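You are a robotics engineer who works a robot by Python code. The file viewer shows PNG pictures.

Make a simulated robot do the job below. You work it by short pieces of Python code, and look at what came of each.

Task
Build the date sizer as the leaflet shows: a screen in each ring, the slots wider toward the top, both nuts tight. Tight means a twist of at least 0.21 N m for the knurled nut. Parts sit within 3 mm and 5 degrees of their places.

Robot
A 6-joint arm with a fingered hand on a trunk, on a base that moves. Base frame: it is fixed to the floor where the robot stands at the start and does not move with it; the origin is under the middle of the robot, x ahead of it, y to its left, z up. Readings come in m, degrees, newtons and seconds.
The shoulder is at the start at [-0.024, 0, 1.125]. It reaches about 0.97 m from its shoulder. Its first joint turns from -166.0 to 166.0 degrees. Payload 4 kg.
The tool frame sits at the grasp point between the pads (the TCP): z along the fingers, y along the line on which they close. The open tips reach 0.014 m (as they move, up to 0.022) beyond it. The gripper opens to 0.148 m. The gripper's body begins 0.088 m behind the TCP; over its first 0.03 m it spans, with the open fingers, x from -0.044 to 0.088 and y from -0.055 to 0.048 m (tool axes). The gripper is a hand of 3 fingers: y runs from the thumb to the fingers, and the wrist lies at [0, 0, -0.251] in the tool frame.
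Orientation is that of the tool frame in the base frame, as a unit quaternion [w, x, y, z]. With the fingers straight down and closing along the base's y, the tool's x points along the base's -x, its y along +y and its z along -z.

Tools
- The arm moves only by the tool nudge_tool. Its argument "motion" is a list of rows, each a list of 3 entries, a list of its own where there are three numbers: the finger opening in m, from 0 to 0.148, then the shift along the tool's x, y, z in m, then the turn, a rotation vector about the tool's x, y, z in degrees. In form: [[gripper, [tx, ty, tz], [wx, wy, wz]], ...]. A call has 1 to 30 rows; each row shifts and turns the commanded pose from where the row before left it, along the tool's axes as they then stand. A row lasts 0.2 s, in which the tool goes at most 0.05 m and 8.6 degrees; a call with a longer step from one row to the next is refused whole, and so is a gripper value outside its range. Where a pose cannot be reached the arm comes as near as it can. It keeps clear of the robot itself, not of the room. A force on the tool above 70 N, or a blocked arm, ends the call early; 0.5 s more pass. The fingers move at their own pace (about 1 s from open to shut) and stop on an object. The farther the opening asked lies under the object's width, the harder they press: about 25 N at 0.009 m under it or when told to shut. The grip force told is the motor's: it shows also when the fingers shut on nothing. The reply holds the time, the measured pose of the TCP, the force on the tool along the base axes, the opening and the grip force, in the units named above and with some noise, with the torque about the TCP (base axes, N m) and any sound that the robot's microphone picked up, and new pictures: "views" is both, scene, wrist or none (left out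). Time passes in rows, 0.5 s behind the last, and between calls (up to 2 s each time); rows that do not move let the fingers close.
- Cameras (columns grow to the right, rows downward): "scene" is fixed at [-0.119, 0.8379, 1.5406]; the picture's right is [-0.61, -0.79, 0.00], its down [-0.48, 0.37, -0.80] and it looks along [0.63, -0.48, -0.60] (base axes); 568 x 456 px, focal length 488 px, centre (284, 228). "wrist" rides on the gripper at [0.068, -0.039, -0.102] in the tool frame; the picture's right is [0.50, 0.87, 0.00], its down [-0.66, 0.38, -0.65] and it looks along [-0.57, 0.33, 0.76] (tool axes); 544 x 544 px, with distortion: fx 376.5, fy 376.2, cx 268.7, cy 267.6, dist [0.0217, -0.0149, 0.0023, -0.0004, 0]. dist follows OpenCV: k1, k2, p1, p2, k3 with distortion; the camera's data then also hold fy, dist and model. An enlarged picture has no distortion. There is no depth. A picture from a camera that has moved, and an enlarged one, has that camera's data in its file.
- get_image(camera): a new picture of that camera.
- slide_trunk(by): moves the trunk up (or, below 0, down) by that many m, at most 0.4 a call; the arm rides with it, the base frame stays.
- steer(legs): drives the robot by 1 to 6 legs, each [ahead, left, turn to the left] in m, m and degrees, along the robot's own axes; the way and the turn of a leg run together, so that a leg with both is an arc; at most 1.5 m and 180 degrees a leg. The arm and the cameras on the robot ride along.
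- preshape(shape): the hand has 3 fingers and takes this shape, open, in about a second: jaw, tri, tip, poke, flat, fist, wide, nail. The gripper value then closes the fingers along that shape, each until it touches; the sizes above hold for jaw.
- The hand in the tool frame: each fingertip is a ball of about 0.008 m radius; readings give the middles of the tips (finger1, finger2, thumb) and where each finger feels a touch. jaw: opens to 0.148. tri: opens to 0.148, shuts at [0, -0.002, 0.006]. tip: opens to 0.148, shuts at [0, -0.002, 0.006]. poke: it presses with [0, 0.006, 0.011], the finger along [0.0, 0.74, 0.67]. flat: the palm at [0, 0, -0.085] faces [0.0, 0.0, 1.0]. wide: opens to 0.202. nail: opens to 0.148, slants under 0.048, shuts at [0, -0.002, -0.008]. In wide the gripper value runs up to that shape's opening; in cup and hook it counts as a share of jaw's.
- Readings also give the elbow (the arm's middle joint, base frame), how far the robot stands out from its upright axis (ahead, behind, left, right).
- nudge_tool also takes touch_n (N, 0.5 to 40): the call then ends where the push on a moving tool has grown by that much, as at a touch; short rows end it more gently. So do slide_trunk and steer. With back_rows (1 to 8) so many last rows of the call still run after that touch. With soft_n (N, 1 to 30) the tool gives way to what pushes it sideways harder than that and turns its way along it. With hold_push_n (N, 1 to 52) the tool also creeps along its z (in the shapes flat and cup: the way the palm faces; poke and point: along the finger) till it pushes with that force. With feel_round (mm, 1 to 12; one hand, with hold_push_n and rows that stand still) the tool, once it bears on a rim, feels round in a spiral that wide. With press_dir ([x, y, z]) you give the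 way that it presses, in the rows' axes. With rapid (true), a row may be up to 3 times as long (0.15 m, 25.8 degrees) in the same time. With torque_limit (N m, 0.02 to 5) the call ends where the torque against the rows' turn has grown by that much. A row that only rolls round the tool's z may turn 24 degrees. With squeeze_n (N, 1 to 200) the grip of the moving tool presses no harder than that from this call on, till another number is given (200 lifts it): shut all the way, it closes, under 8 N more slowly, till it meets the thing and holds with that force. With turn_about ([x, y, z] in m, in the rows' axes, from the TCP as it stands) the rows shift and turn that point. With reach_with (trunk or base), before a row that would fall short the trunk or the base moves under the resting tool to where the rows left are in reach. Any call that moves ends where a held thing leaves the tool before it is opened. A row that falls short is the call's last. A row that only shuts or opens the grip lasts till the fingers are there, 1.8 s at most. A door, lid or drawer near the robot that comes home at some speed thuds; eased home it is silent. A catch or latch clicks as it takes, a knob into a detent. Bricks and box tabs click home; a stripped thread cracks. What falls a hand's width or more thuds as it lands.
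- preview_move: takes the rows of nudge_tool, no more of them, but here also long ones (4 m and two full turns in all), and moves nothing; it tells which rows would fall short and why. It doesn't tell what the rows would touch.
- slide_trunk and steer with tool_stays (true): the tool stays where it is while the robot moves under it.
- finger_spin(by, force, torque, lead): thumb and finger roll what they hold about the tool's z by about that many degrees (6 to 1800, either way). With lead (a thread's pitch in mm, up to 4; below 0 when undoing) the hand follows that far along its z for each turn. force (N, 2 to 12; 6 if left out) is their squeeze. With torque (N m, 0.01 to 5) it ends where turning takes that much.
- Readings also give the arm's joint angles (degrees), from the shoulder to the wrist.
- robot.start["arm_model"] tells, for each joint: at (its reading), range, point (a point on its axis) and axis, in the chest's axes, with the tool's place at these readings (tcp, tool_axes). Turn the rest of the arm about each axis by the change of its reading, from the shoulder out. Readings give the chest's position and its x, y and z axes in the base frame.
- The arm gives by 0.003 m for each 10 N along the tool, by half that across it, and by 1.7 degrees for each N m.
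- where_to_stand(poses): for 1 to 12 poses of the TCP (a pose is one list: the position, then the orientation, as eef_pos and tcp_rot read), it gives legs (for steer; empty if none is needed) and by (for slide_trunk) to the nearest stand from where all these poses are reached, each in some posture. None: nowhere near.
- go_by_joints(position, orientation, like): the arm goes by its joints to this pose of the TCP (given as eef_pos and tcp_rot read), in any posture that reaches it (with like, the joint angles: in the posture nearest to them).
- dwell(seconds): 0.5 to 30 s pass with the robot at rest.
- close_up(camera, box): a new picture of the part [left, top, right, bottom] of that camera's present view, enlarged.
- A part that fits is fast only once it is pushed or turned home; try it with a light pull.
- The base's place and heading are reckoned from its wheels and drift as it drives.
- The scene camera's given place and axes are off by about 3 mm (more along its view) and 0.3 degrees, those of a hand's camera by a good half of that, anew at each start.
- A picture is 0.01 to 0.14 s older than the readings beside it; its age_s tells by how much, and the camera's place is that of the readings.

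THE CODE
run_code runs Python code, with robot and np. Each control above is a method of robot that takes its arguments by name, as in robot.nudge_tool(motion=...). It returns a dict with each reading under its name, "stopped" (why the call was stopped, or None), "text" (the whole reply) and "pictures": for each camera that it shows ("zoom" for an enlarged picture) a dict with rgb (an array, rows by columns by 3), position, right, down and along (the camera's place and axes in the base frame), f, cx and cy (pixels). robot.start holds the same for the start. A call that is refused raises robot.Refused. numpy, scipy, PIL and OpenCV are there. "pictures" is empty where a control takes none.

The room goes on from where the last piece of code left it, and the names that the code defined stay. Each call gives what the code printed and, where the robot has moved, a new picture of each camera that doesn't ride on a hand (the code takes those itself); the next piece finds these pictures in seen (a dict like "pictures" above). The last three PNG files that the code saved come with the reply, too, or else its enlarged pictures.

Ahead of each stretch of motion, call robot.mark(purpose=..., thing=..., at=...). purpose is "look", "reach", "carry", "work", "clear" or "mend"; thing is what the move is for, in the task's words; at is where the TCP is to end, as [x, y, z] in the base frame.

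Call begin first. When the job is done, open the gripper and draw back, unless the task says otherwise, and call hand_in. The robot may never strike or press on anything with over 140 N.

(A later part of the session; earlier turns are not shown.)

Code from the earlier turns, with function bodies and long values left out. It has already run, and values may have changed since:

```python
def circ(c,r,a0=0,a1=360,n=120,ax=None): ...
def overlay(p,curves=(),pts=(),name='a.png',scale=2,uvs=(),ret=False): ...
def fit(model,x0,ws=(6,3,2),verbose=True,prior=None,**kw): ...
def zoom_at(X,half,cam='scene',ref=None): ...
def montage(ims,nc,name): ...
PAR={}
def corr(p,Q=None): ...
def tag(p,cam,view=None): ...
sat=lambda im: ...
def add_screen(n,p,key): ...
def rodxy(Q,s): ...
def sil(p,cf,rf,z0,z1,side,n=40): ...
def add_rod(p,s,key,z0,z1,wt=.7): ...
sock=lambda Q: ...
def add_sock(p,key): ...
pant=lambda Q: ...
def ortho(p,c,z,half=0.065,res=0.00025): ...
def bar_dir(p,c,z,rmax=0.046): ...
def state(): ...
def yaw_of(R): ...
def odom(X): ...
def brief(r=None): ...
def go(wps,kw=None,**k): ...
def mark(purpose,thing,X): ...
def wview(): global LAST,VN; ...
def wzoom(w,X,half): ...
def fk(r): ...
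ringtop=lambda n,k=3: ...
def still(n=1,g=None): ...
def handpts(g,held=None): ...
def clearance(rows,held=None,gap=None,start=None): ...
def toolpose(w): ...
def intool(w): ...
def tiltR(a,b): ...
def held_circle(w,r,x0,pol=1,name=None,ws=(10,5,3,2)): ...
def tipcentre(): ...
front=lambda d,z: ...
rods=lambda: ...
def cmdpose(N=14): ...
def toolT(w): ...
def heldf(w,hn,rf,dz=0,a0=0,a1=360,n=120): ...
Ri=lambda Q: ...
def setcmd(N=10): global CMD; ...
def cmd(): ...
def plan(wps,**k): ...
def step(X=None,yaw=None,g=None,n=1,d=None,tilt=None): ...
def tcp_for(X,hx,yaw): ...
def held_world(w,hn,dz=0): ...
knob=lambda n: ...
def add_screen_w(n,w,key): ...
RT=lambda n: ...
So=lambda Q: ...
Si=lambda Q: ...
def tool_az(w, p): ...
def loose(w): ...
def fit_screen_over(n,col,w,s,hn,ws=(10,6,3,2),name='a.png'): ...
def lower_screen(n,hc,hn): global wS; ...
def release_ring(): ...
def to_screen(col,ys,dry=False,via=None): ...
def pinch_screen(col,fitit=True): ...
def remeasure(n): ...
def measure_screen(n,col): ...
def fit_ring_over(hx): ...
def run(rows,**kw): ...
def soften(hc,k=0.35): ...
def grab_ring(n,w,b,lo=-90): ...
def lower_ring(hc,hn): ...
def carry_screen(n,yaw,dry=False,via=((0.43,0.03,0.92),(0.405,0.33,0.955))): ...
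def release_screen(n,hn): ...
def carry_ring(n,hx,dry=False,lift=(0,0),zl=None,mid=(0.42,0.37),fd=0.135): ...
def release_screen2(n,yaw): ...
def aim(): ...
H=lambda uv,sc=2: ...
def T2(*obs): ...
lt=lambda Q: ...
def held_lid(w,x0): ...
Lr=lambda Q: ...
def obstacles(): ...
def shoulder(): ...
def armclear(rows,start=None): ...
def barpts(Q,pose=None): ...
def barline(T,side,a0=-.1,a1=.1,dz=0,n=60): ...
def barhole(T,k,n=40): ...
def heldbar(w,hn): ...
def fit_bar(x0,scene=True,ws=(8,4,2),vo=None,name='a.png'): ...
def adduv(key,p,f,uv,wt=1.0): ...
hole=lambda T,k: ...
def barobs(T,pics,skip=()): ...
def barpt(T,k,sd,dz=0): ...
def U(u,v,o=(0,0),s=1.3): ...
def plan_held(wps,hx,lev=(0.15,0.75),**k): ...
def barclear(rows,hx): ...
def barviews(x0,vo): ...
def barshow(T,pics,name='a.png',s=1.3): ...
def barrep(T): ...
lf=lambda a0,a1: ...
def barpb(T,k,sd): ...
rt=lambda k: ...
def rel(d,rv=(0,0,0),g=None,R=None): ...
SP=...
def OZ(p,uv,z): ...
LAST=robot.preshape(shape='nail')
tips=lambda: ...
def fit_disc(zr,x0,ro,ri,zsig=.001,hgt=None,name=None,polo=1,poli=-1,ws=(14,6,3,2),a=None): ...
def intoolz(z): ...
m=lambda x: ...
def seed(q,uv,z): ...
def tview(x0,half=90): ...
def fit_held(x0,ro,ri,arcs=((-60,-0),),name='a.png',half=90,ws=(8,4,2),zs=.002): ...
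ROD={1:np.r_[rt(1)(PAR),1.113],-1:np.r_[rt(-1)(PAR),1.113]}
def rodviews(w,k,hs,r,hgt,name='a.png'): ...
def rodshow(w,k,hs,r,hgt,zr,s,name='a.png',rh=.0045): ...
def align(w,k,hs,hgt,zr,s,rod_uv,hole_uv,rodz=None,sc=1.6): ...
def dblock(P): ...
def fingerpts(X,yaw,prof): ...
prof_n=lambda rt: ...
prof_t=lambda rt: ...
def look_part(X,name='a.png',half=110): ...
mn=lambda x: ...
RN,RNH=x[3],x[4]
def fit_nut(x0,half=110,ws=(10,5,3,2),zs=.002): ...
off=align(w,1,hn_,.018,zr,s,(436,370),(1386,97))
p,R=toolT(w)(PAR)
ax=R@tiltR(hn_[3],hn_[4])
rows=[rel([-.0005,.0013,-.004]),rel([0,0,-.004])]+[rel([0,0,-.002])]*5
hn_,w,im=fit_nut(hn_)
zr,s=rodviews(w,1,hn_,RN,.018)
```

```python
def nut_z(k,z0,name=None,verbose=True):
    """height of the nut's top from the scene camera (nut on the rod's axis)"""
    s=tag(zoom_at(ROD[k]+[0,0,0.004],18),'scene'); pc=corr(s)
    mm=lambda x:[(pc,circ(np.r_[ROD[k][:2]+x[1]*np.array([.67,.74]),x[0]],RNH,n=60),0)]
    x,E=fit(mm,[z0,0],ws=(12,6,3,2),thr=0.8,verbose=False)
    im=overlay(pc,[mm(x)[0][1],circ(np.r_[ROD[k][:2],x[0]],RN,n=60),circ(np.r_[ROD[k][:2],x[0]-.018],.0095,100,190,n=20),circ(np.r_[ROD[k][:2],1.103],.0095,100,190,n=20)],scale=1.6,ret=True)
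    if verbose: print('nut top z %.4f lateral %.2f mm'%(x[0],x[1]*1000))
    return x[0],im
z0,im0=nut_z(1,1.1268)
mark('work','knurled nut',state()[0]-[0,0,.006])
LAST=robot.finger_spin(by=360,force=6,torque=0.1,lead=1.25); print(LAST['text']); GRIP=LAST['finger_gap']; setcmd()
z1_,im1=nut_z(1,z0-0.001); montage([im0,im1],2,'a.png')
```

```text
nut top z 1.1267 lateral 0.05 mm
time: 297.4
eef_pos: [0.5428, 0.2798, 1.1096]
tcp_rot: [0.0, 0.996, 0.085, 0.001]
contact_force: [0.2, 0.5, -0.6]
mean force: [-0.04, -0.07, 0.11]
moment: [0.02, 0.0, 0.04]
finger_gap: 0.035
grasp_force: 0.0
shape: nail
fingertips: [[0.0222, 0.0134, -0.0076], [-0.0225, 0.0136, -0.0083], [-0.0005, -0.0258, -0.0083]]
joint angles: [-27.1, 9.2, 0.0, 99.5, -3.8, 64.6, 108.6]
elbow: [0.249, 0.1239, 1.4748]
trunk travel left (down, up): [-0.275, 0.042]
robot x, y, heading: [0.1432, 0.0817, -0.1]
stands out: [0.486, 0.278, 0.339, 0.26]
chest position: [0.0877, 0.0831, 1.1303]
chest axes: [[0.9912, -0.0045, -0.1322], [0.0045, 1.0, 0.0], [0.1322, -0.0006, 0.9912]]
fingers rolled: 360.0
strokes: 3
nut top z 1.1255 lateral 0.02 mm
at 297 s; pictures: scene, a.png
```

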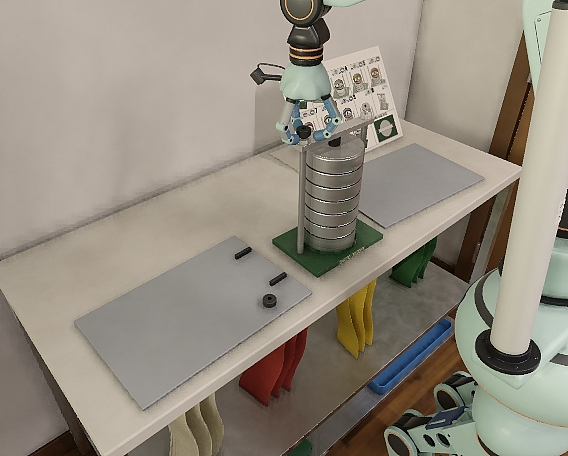

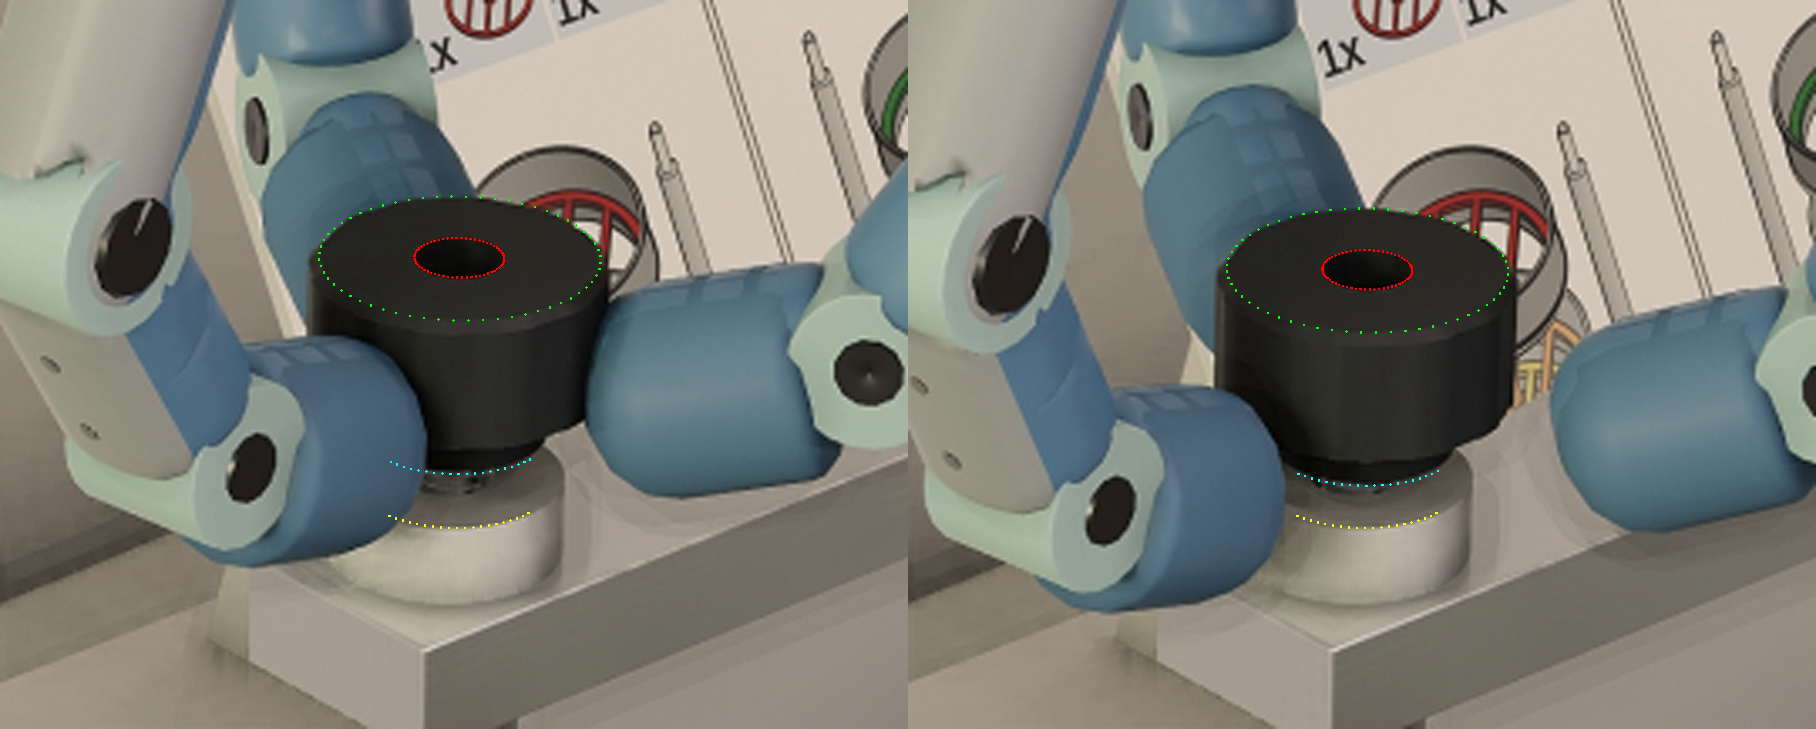

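```python
LAST=robot.finger_spin(by=1620,force=10,torque=0.3,lead=1.25); print(LAST['text']); GRIP=LAST['finger_gap']; setcmd()
z2_,im2=nut_z(1,1.1212); w=wview(); zr=wzoom(w,ROD[1],110)
montage([im2,overlay(corr(zr),[],scale=1.34,ret=True)],2,'a.png')
```

```text
time: 365.9
eef_pos: [0.5416, 0.2814, 1.1024]
tcp_rot: [-0.002, 0.964, -0.265, -0.002]
contact_force: [1.0, -0.8, 0.3]
mean force: [0.3, 0.27, -0.86]
moment: [0.01, 0.01, 0.02]
finger_gap: 0.0342
grasp_force: 0.0
shape: nail
fingertips: [[0.0217, 0.0116, -0.0083], [-0.0213, 0.0129, -0.0085], [0.0004, -0.0256, -0.0086]]
joint angles: [-27.0, 9.5, 0.0, 100.3, -3.4, 63.4, 148.8]
elbow: [0.2524, 0.1243, 1.4725]
trunk travel left (down, up): [-0.275, 0.042]
robot x, y, heading: [0.1432, 0.0817, -0.1]
stands out: [0.508, 0.278, 0.339, 0.26]
chest position: [0.0877, 0.0831, 1.1303]
chest axes: [[0.9912, -0.0045, -0.1322], [0.0045, 1.0, 0.0], [0.1322, -0.0006, 0.9912]]
fingers rolled: 1120.0
strokes: 7
nut top z 1.1217 lateral 0.05 mm
at 366 s; pictures: scene, a.png
```

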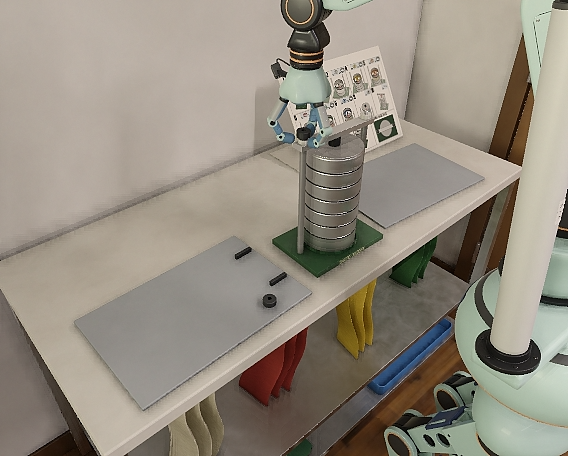

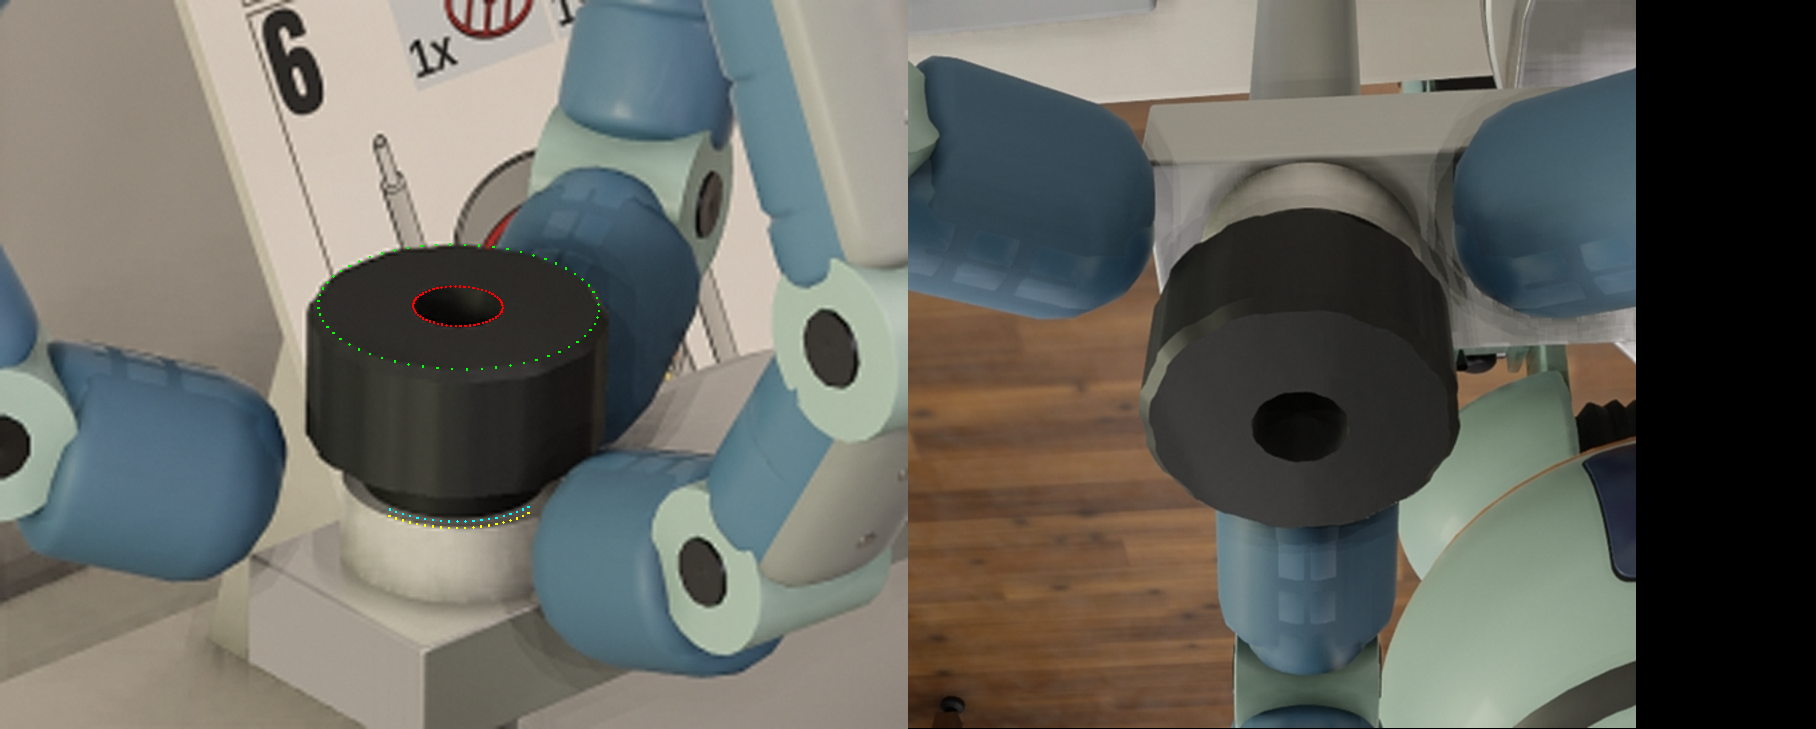

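```python
p,R=toolT(w)(PAR); q=intool(zr); x1=seed(q,U(1300,427,(908,0),1.34),p[2]-1.1217)
hn_,w,im=fit_nut(np.r_[x1,0,0]); im.save('a.png'); print(hn_, 'world',R@np.r_[hn_[:2],0]); print(state()[0],cmd()[0],yaw_of(cmd()[1]))
```

```text
fit [ 0.0004 -0.0013 -0.0192 -0.0047  0.0042] n 258 inl 168 med 0.35
  tilt deg [-0.2716  0.2426]
[ 0.0004 -0.0013 -0.0192 -0.0047  0.0042] world [0.001  0.0009 0.    ]
[0.5441 0.283  1.1024] [0.5429 0.2816 1.1029] 149.4044979522052
at 366 s; pictures: a.png
```

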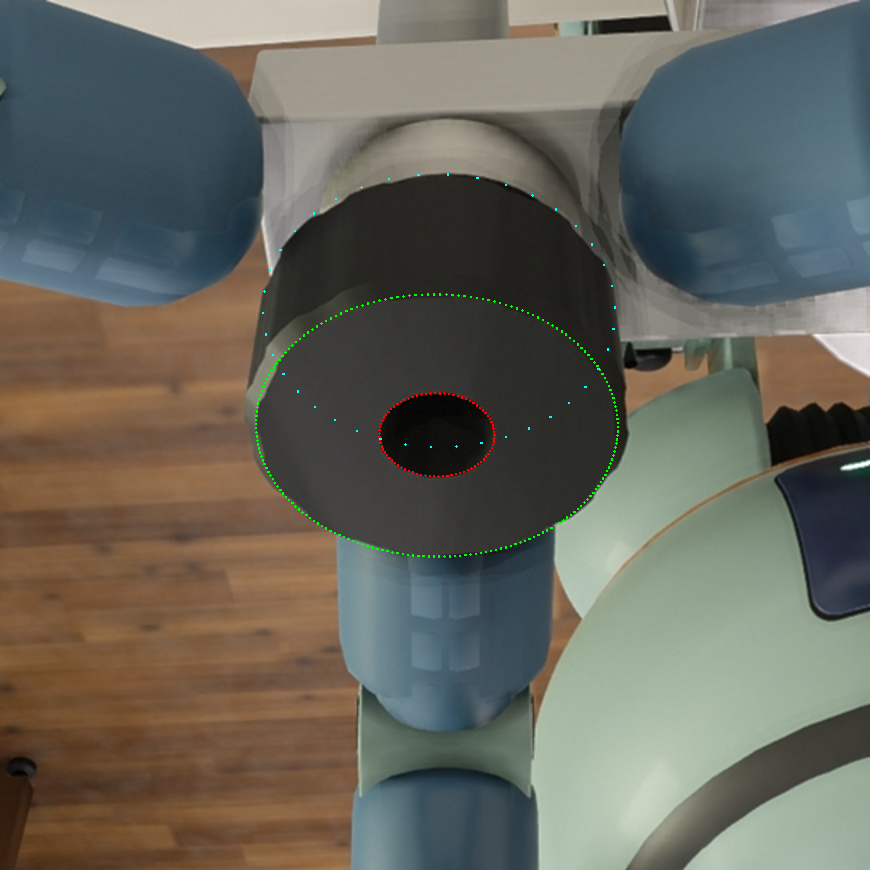

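```python
run([rel([0,0,.004],g=0.035)])
LAST=robot.finger_spin(by=480,force=12,torque=0.3,lead=1.25); print(LAST['text']); GRIP=LAST['finger_gap']; setcmd()
z2_,im2=nut_z(1,1.1212); w=wview(); zr=wzoom(w,ROD[1],110)
montage([im2,overlay(corr(zr),[],scale=1.34,ret=True)],2,'a.png')
```

```text
t 366.4 tcp [0.5443 0.2812 1.1061] yaw 149.3 tilt [0.36 0.02] F [-0.5, -0.9, 0.7] M [0.0, 0.02, 0.01] gap 0.0346 grip 0.0 stop None
    joints allow a turn about the tool's z of: [20.0, -320.0]
    meas-cmd mm [ 1.4 -0.4 -0.8]
time: 410.2
eef_pos: [0.5422, 0.2798, 1.1029]
tcp_rot: [-0.002, 0.444, 0.896, 0.002]
contact_force: [0.4, -0.6, 0.3]
mean force: [0.16, 0.06, -0.08]
moment: [0.0, -0.01, -0.03]
finger_gap: 0.034
grasp_force: 0.1
shape: nail
fingertips: [[0.0222, 0.0114, -0.0085], [-0.0205, 0.0117, -0.0083], [-0.0001, -0.025, -0.0079]]
joint angles: [-26.9, 9.6, 0.0, 100.2, -3.5, 63.4, -9.5]
elbow: [0.2535, 0.1261, 1.473]
trunk travel left (down, up): [-0.275, 0.042]
robot x, y, heading: [0.1432, 0.0817, -0.1]
stands out: [0.473, 0.278, 0.339, 0.26]
chest position: [0.0877, 0.0831, 1.1303]
chest axes: [[0.9912, -0.0045, -0.1322], [0.0045, 1.0, 0.0], [0.1322, -0.0006, 0.9912]]
fingers rolled: 248.0
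strokes: 5
stopped: the twist at the wrist rose to the torque asked for
nut top z 1.1217 lateral 0.05 mm
at 410 s; pictures: scene, a.png
```

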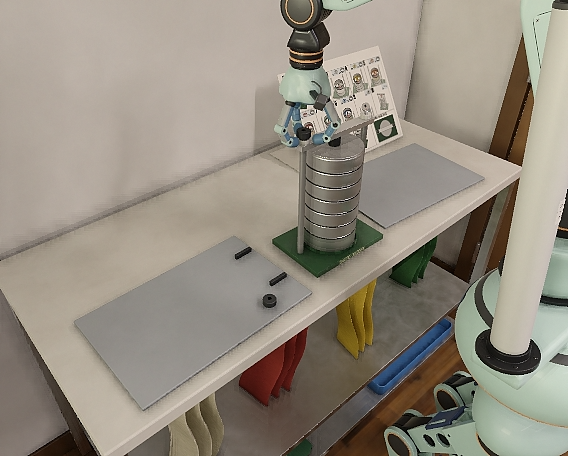

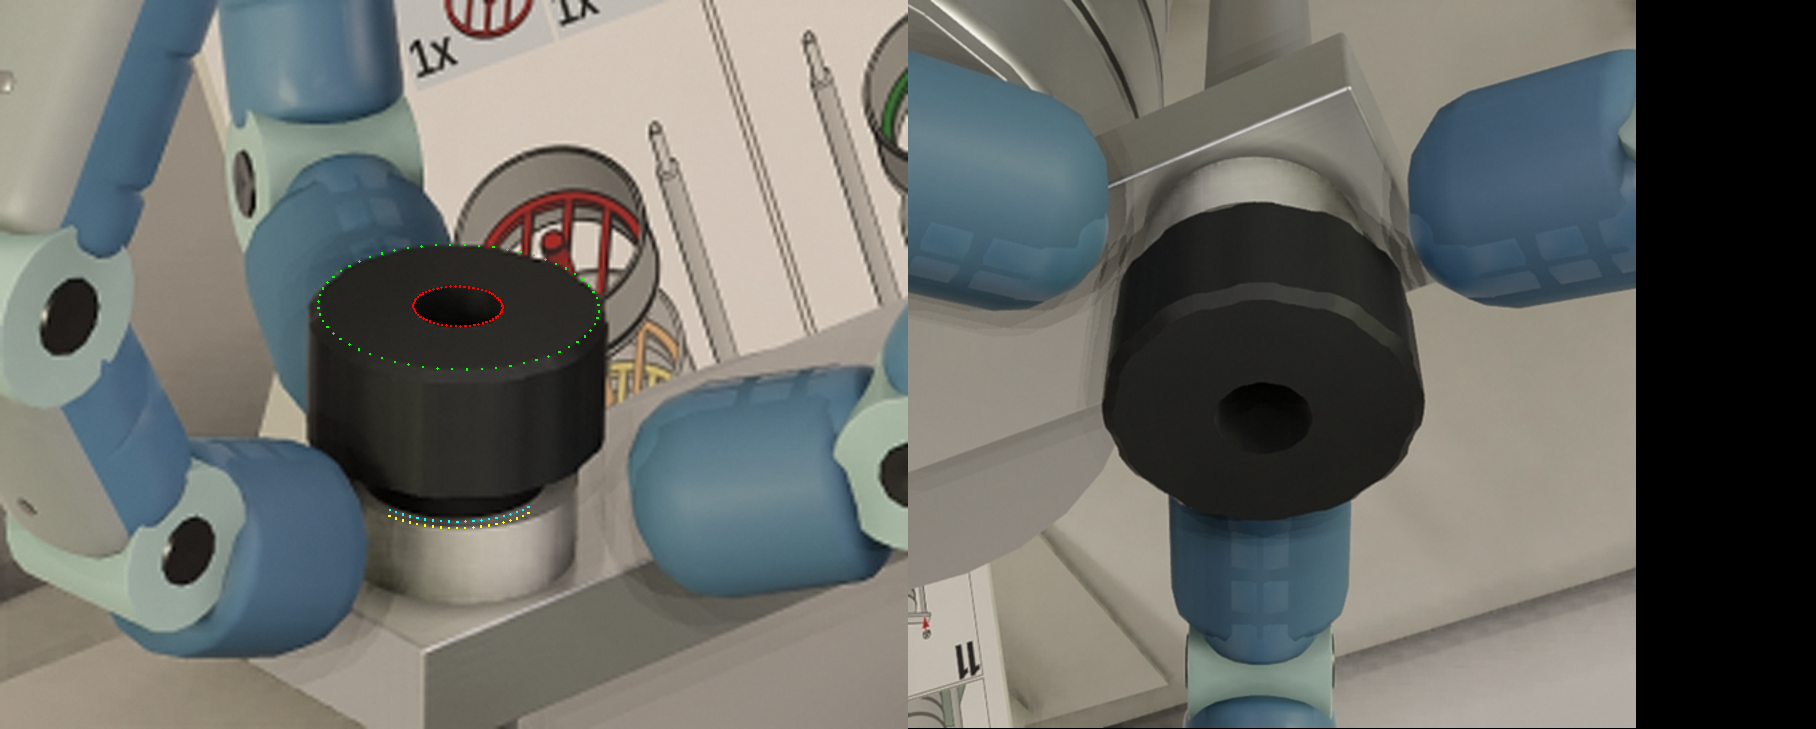

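```python
run([rel([0,0,.0035],g=0.034)]+still(3,0.0),squeeze_n=25); print(LAST['fingertips'])
M0=np.array(LAST['moment'])
run([[0.0,[0,0,0],[0,0,1.5]] for _ in range(12)]+still(3),torque_limit=0.3); print(LAST['text'])
z2_,im2=nut_z(1,1.1216); im2.save('a.png')
```

```text
t 412.2 tcp [0.5452 0.2812 1.1058] yaw -52.4 tilt [0.2  0.16] F [1.1, -2.5, -0.6] M [0.03, 0.02, 0.05] gap 0.0232 grip 24.3 stop None
    mean force: [0.85, -0.68, 0.28]
    touch: [[0.012, 0.0074, -0.0088], [-0.0119, 0.0067, -0.0091], [0.0003, -0.0144, -0.0092]]
    joints allow a turn about the tool's z of: [180.0, -160.0]
    meas-cmd mm [-0.2 -0.4 -0.4]
[[0.0173, 0.0091, -0.0088], [-0.0157, 0.0076, -0.0093], [0.0005, -0.019, -0.0093]]
t 417.7 tcp [0.544  0.2818 1.1058] yaw -70.0 tilt [0.2  0.28] F [-1.5, 3.0, 0.1] M [-0.06, 0.03, 0.35] gap 0.0231 grip 25.0 stop None
    mean force: [-0.81, 1.6, -0.14]
    touch: [[0.0124, 0.0061, -0.0088], [-0.0116, 0.0074, -0.0082], [-0.0006, -0.0149, -0.0099]]
    joints allow a turn about the tool's z of: [160.0, -180.0]
    meas-cmd mm [-1.4  0.2 -0.4]
time: 417.7
eef_pos: [0.5415, 0.2802, 1.1058]
tcp_rot: [-0.003, 0.574, 0.819, 0.0]
contact_force: [-1.5, 3.0, 0.1]
mean force: [-0.81, 1.6, -0.14]
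moment: [-0.06, 0.03, 0.35]
finger_gap: 0.0231
grasp_force: 25.0
shape: nail
fingertips: [[0.0164, 0.0071, -0.009], [-0.0153, 0.0091, -0.0085], [0.0005, -0.019, -0.0093]]
touch: [[0.0124, 0.0061, -0.0088], [-0.0116, 0.0074, -0.0082], [-0.0006, -0.0149, -0.0099]]
joint angles: [-27.0, 9.5, 0.0, 99.7, -3.5, 64.1, 8.1]
elbow: [0.2548, 0.1255, 1.4738]
joints allow a turn about the tool's z of: [160.0, -180.0]
trunk travel left (down, up): [-0.275, 0.042]
robot x, y, heading: [0.1432, 0.0817, -0.1]
stands out: [0.461, 0.278, 0.339, 0.26]
chest position: [0.0883, 0.083, 1.1297]
chest axes: [[0.9912, -0.0045, -0.1323], [0.0045, 1.0, -0.0004], [0.1323, -0.0002, 0.9912]]
nut top z 1.1214 lateral 0.04 mm
at 418 s; pictures: scene, a.png
```

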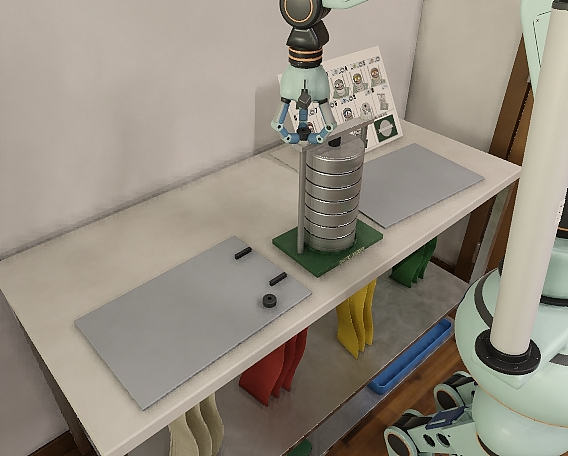

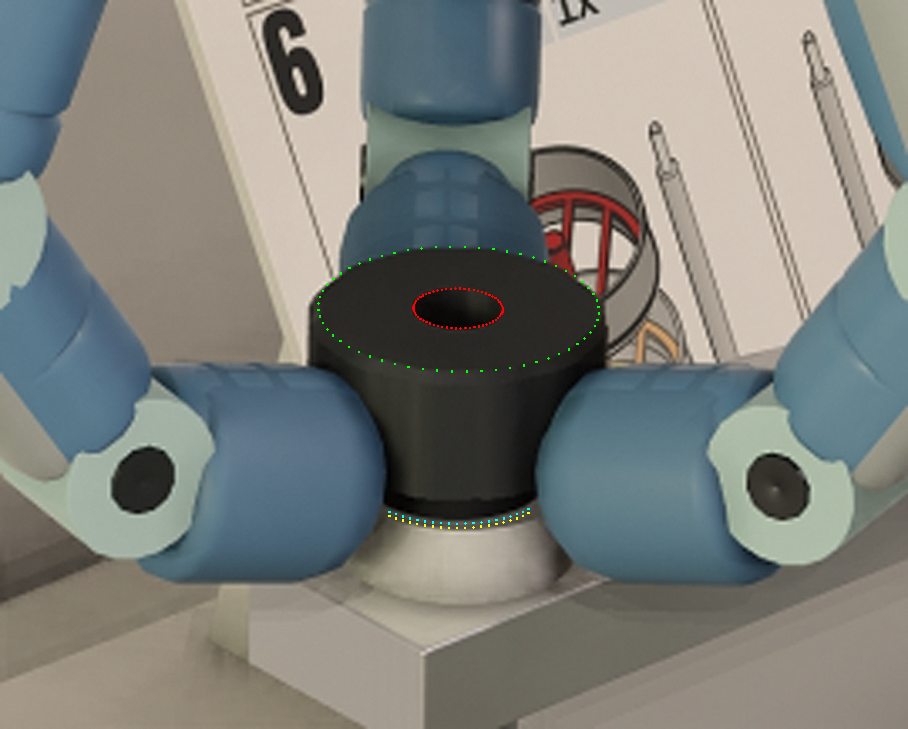

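```python
p,R=cmd(); X=SP['n1']; YS=-125
tgt=tcp_for(np.r_[X[:2]-[0.0,0.0005],0.836],[0.0002,-0.0012,0],YS)
GR0=GRIP; GRIP=0.042
rows=plan([(np.r_[p[:2],1.16],yaw_of(R),0.042),((0.475,0.415,1.16),None,0.042),(np.r_[tgt[:2],0.95],YS,0.042),(tgt,YS,0.042)],blend=[0.025,0.06,0.05],vend=0.008); GRIP=GR0
print(len(rows),clearance(rows[2:],gap=.06,start=(p+[0,0,-rows[0][1][2]-rows[1][1][2]],R)),armclear(rows),robot.preview_move(motion=rows)['text'],tgt)
for r_ in rows[:5]: print(r_[0],np.round(r_[1],4),np.round(r_[2],1))
assert armclear(rows)>0.02
mark('clear','knurled nut',p+[0,0,.04])
run(still(1,0.042))
mark('reach','knurled nut',np.r_[tgt[:2],0.809])
run(rows); print(LAST['fingertips'])
w,zr,q,x0,p,R=look_part(X); print(x0)
s=tag(zoom_at(np.r_[PAR['base'][:2],1.09],36),'scene')
montage([overlay(q,[circ(x0,RN,n=60),circ(x0,RNH,n=30)],scale=1.6,ret=True),overlay(corr(s),[circ(ROD[-1],.003,n=20),lf(0,360)(PAR)],scale=1.6,ret=True)],2,'a.png')
```

```text
16 {'rodL': 0.024, 'topbar': 0.033} 0.104 every row is in reach
fingertips at the last pose, as now bent (base frame): [[0.475, 0.44, 0.845], [0.458, 0.412, 0.845], [0.444, 0.441, 0.845]] [0.4619 0.4313 0.836 ]
0.042 [ 0.     0.    -0.007] [ 0.1 -0.1 -0. ]
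0.042 [ 0.0001  0.     -0.0203] [ 0.1 -0.1 -0. ]
0.042 [ 0.0151 -0.0022 -0.0253] [ 0.1 -0.1  2.1]
0.042 [ 0.0426 -0.0078 -0.0012] [0.  0.  6.7]
0.042 [ 0.042  -0.0129  0.0006] [0.  0.  6.7]
t 419.6 tcp [0.5447 0.2813 1.1052] yaw -70.4 tilt [0.36 0.31] F [-0.3, 0.5, -0.3] M [-0.05, -0.03, 0.01] gap 0.0418 grip 0.0 stop None
    mean force: [-0.35, 0.63, -0.8]
    joints allow a turn about the tool's z of: [160.0, -180.0]
    meas-cmd mm [-0.7 -0.3 -1. ]
t 423.1 tcp [0.4613 0.4324 0.8377] yaw -125.2 tilt [-0.05  0.1 ] F [0.1, -0.8, -0.5] M [0.03, 0.0, -0.02] gap 0.0418 grip 0.0 stop None
    joints allow a turn about the tool's z of: [80.0, -260.0]
    meas-cmd mm [-0.6  1.1  1.7]
[[0.0257, 0.0151, -0.008], [-0.0252, 0.0149, -0.0082], [-0.0005, -0.0284, -0.0082]]
[-0.0021 -0.0029  0.0154]
at 423 s; pictures: scene, a.png
```

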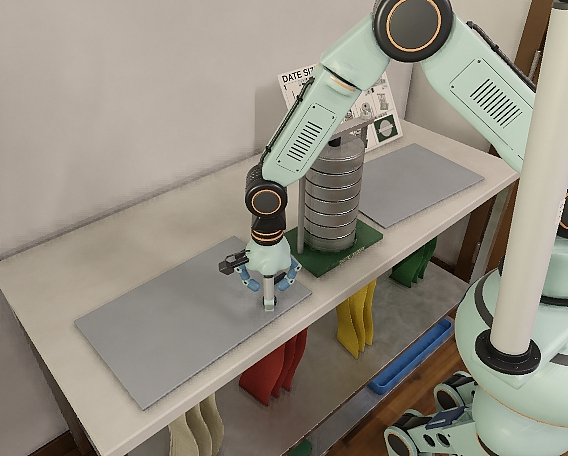

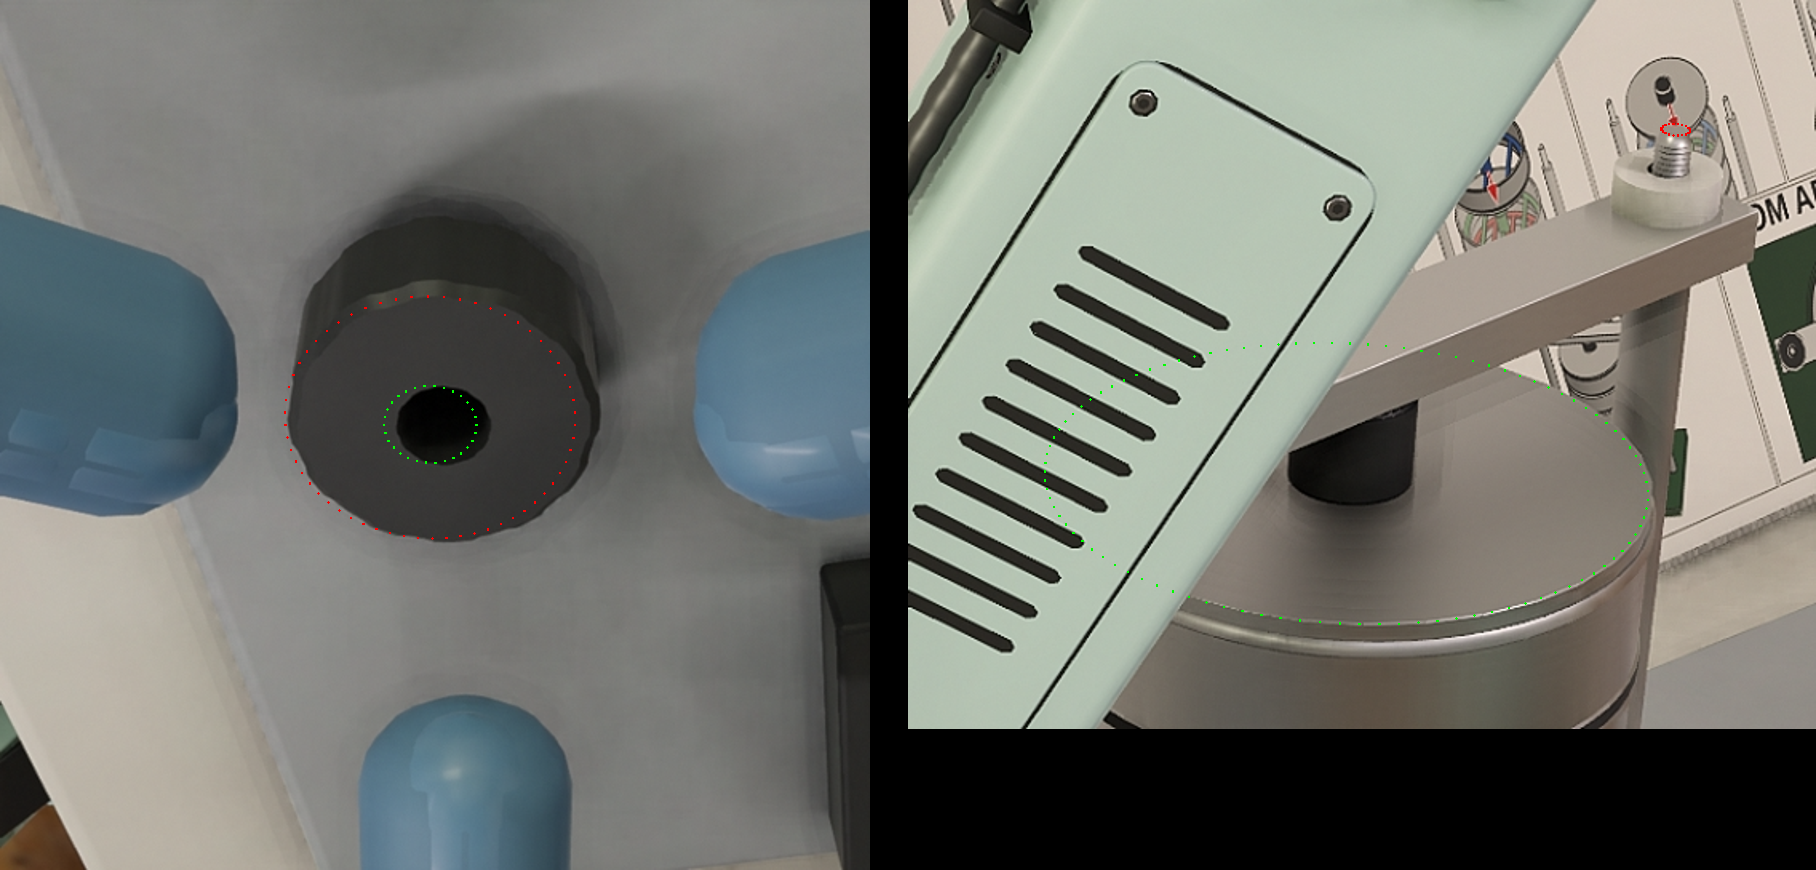

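```python
x1=seed(q,U(444,425,s=1.6),x0[2])
x,E=fit(mn,np.r_[x1,RN,RNH],ws=(4,3,2),prior=lambda x:np.array([(x[2]-x1[2])/.001,(x[3]-RN)/.0001,(x[4]-RNH)/.0001]),thr=1.0)
d=R@np.r_[x[:2]-[0.0002,-0.0012],0]; print('nut - centre world',d)
d=d+0.5*(state()[0]-cmd()[0])*[1,1,0]; print(d)
assert np.linalg.norm(d)<0.005
dz=cmd()[0][2]-0.8097
rows=[rel([d[0],d[1],-.005])]+[rel([0,0,-(dz-.008)/4])]*4+[rel([0,0,-.003])]
run(rows,touch_n=3.0); print(LAST['fingertips'])
if state()[0][2]<0.813:
    run(still(3,0.0),squeeze_n=10); print(LAST['fingertips'])
hn_,w,im=fit_nut(np.array([0.0004,-0.0015,-0.014,0,0])); im.save('a.png')
```

```text
fit [-0.0007 -0.0022  0.0139  0.0135  0.0043] n 151 inl 108 med 0.3
nut - centre world [-0.0014 -0.0001  0.    ]
[-0.0017  0.0004  0.    ]
t 424.7 tcp [0.4619 0.4327 0.8094] yaw -125.2 tilt [-0.05  0.1 ] F [-0.3, 0.5, -0.8] M [0.0, -0.01, -0.02] gap 0.0418 grip 0.1 stop None
    joints allow a turn about the tool's z of: [80.0, -260.0]
    meas-cmd mm [ 1.7  1.  -0.3]
[[0.0257, 0.0151, -0.008], [-0.0252, 0.0149, -0.0082], [-0.0005, -0.0284, -0.0082]]
t 426.3 tcp [0.4617 0.4326 0.8094] yaw -125.2 tilt [-0.05  0.1 ] F [0.0, -1.2, -0.5] M [0.04, 0.01, -0.02] gap 0.024 grip 10.5 stop None
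    mean force: [-0.13, -0.13, 0.02]
    touch: [[0.013, 0.0069, -0.0087], [-0.01, 0.0071, -0.0087], [0.0021, -0.0146, -0.0096]]
    joints allow a turn about the tool's z of: [80.0, -260.0]
    meas-cmd mm [ 1.5  0.9 -0.3]
[[0.0166, 0.0088, -0.0091], [-0.0162, 0.008, -0.0083], [0.0, -0.0211, -0.008]]
fit [ 0.0013 -0.0016 -0.0153  0.0072 -0.0003] n 243 inl 169 med 0.34
  tilt deg [ 0.4112 -0.0184]
at 426 s; pictures: scene, a.png
```

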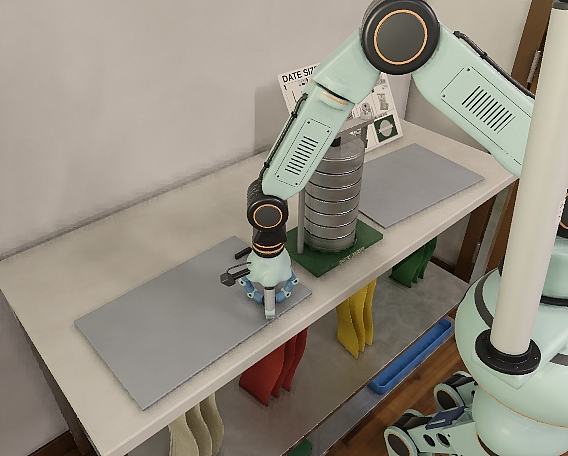

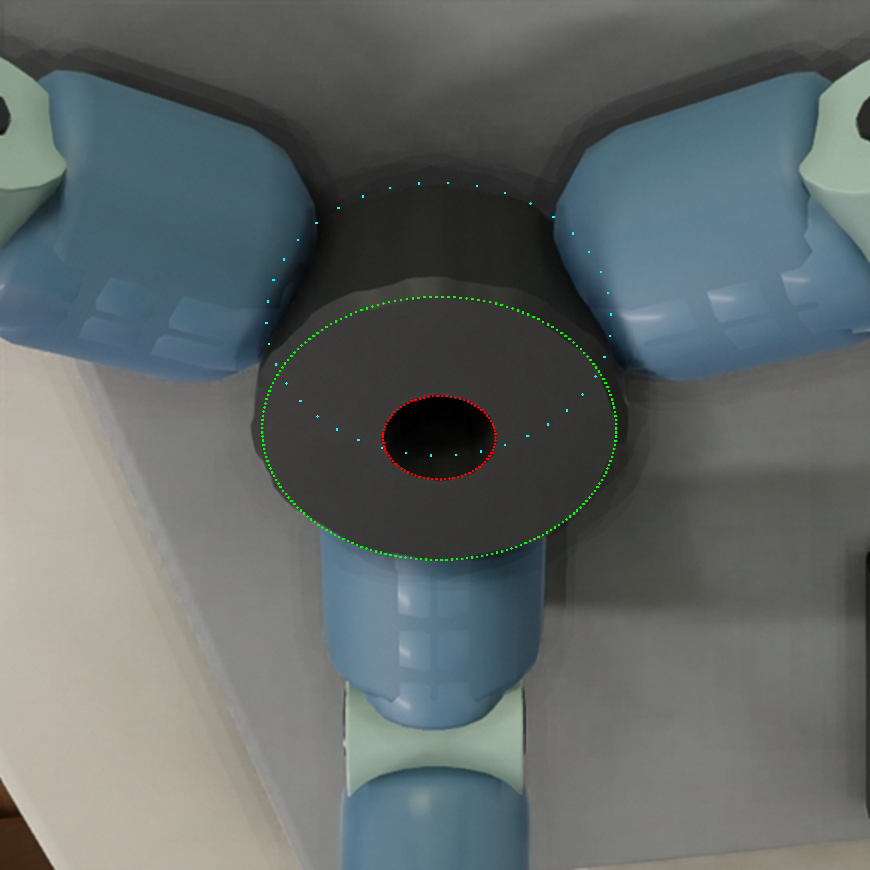

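```python
_obs2=obstacles
def obstacles(): return _obs2()+[('nutL',ROD[1][:2],.015,1.122)]
TB=np.array([0.0003,0.0004,-0.0007])
p,R=cmd(); YP=-175
tgt=tcp_for(ROD[-1]-TB+[0,0,0.011+0.0185],hn_,YP)
mark('carry','knurled nut',tgt-[0,0,.015])
pre=[rel([0,0,.004]),rel([0,0,.008])]
rows=pre+plan([(p+[0.0,0.0,0.13],None,0.0),((0.478,0.375,1.17),None,0.0),(np.r_[tgt[:2],1.168],YP,0.0),(tgt,YP,0.0)],blend=[0.06,0.07,0.028],vend=0.007,acc=0.017,start=(p+[0,0,.012],R))
print(len(rows),clearance(rows,held=(.0145,.003),gap=.05),armclear(rows),robot.preview_move(motion=rows)['text'],tgt)
assert armclear(rows)>0.02 and clearance(rows,held=(.0145,.003),gap=.05).get('nutL',1)>0.02
run(rows); print(LAST['fingertips'])
hn_,w,im=fit_nut(hn_); zr,s=rodviews(w,-1,hn_,RN,.0185); rodshow(w,-1,hn_,RN,.0185,zr,s,rh=RNH)
```

```text
21 {'rodL': 0.041, 'rodR': 0.012, 'knob': 0.05, 'topbar': 0.02, 'nutL': 0.032} 0.103 every row is in reach
fingertips at the last pose, as now bent (base frame): [[0.566, 0.091, 1.137], [0.533, 0.089, 1.137], [0.547, 0.12, 1.137]] [0.5518 0.1001 1.1279]
t 430.8 tcp [0.5515 0.0992 1.128 ] yaw -175.1 tilt [ 0.   -0.11] F [-0.4, 0.8, -0.9] M [-0.02, -0.01, 0.03] gap 0.0239 grip 9.9 stop None
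    touch: [[0.013, 0.007, -0.009], [-0.0102, 0.0065, -0.0083], [0.0016, -0.015, -0.0095]]
    joints allow a turn about the tool's z of: [80.0, -260.0]
    meas-cmd mm [-0.3 -0.9  0.1]
[[0.0166, 0.0088, -0.0091], [-0.015, 0.0078, -0.0088], [0.0004, -0.0198, -0.0094]]
fit [ 0.002  -0.0018 -0.0153 -0.0075 -0.0032] n 259 inl 176 med 0.32
  tilt deg [-0.4306 -0.1845]
held bottom - rod tip mm [ 1.52 -1.15 11.79]
at 431 s; pictures: scene, a.png
```

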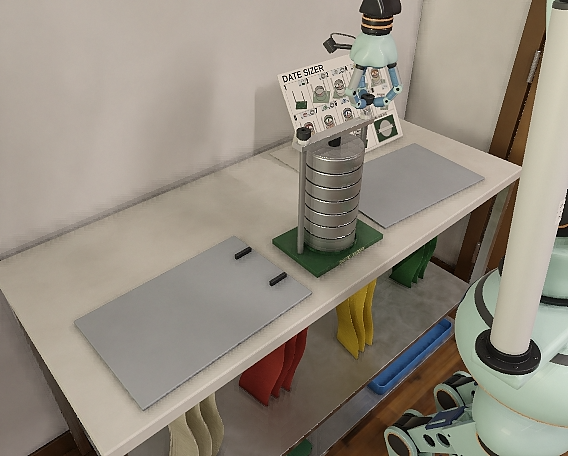

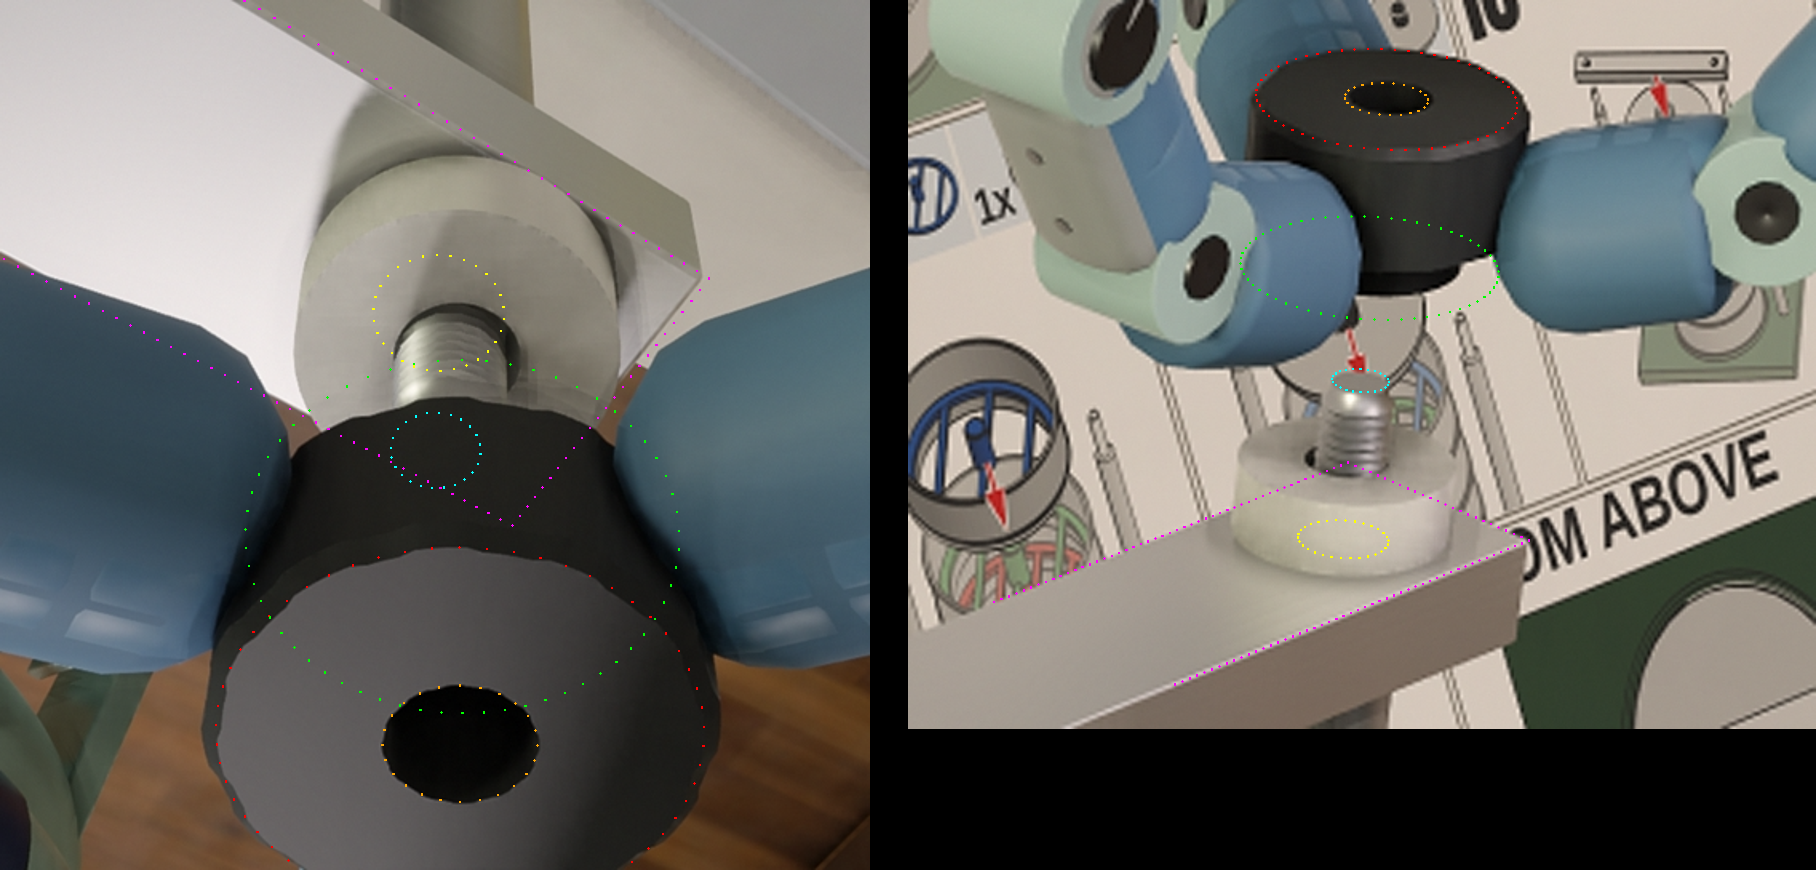

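```python
off=align(w,-1,hn_,.0185,zr,s,(450,375),(1390,99)); print(off*1000,'true-cmd',(toolT(w)(PAR)[0]-cmd()[0])*1000)
d=-off[:2]+0.3*(state()[0]-cmd()[0])[:2]; print(d); assert np.linalg.norm(d)<.003
rows=[rel([d[0],d[1],-.004]),rel([0,0,-.004])]+[rel([0,0,-.002])]*6
run(rows,touch_n=2.0); print(LAST['fingertips'])
hn_,w,im=fit_nut(hn_); z0,im0=nut_z(-1,1.1268); montage([im,im0],2,'a.png')
```

```text
view mm [-0.57  0.84 -0.31] rz [1.1046] hz [0.]
[ 0.6219 -0.6928 12.183 ] true-cmd [ 0.3202 -0.3915  0.4782]
[-0.0007  0.0004]
t 432.7 tcp [0.551  0.0995 1.1143] yaw -175.1 tilt [ 0.01 -0.23] F [-0.6, 1.0, -0.3] M [-0.04, -0.01, -0.03] gap 0.0235 grip 9.1 stop stopped in row 7: the force on the tool changed by as much as was asked; the commanded pose now lies on the row's line, as far along as the tool got
    touch: [[0.0131, 0.007, -0.0091], [-0.0105, 0.0064, -0.0093], [0.0023, -0.0152, -0.009]]
    joints allow a turn about the tool's z of: [80.0, -260.0]
    stopped in row 7: the force on the tool changed by as much as was asked; the commanded pose now lies on the row's line, as far along as the tool got
    meas-cmd mm [-0.1 -1.  -0.6]
[[0.0166, 0.0088, -0.0091], [-0.015, 0.0078, -0.0088], [-0.0005, -0.021, -0.0091]]
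fit [ 0.0021 -0.002  -0.015  -0.0145 -0.0109] n 256 inl 177 med 0.33
  tilt deg [-0.8331 -0.6262]
nut top z 1.1289 lateral 0.34 mm
at 433 s; pictures: scene, a.png
```

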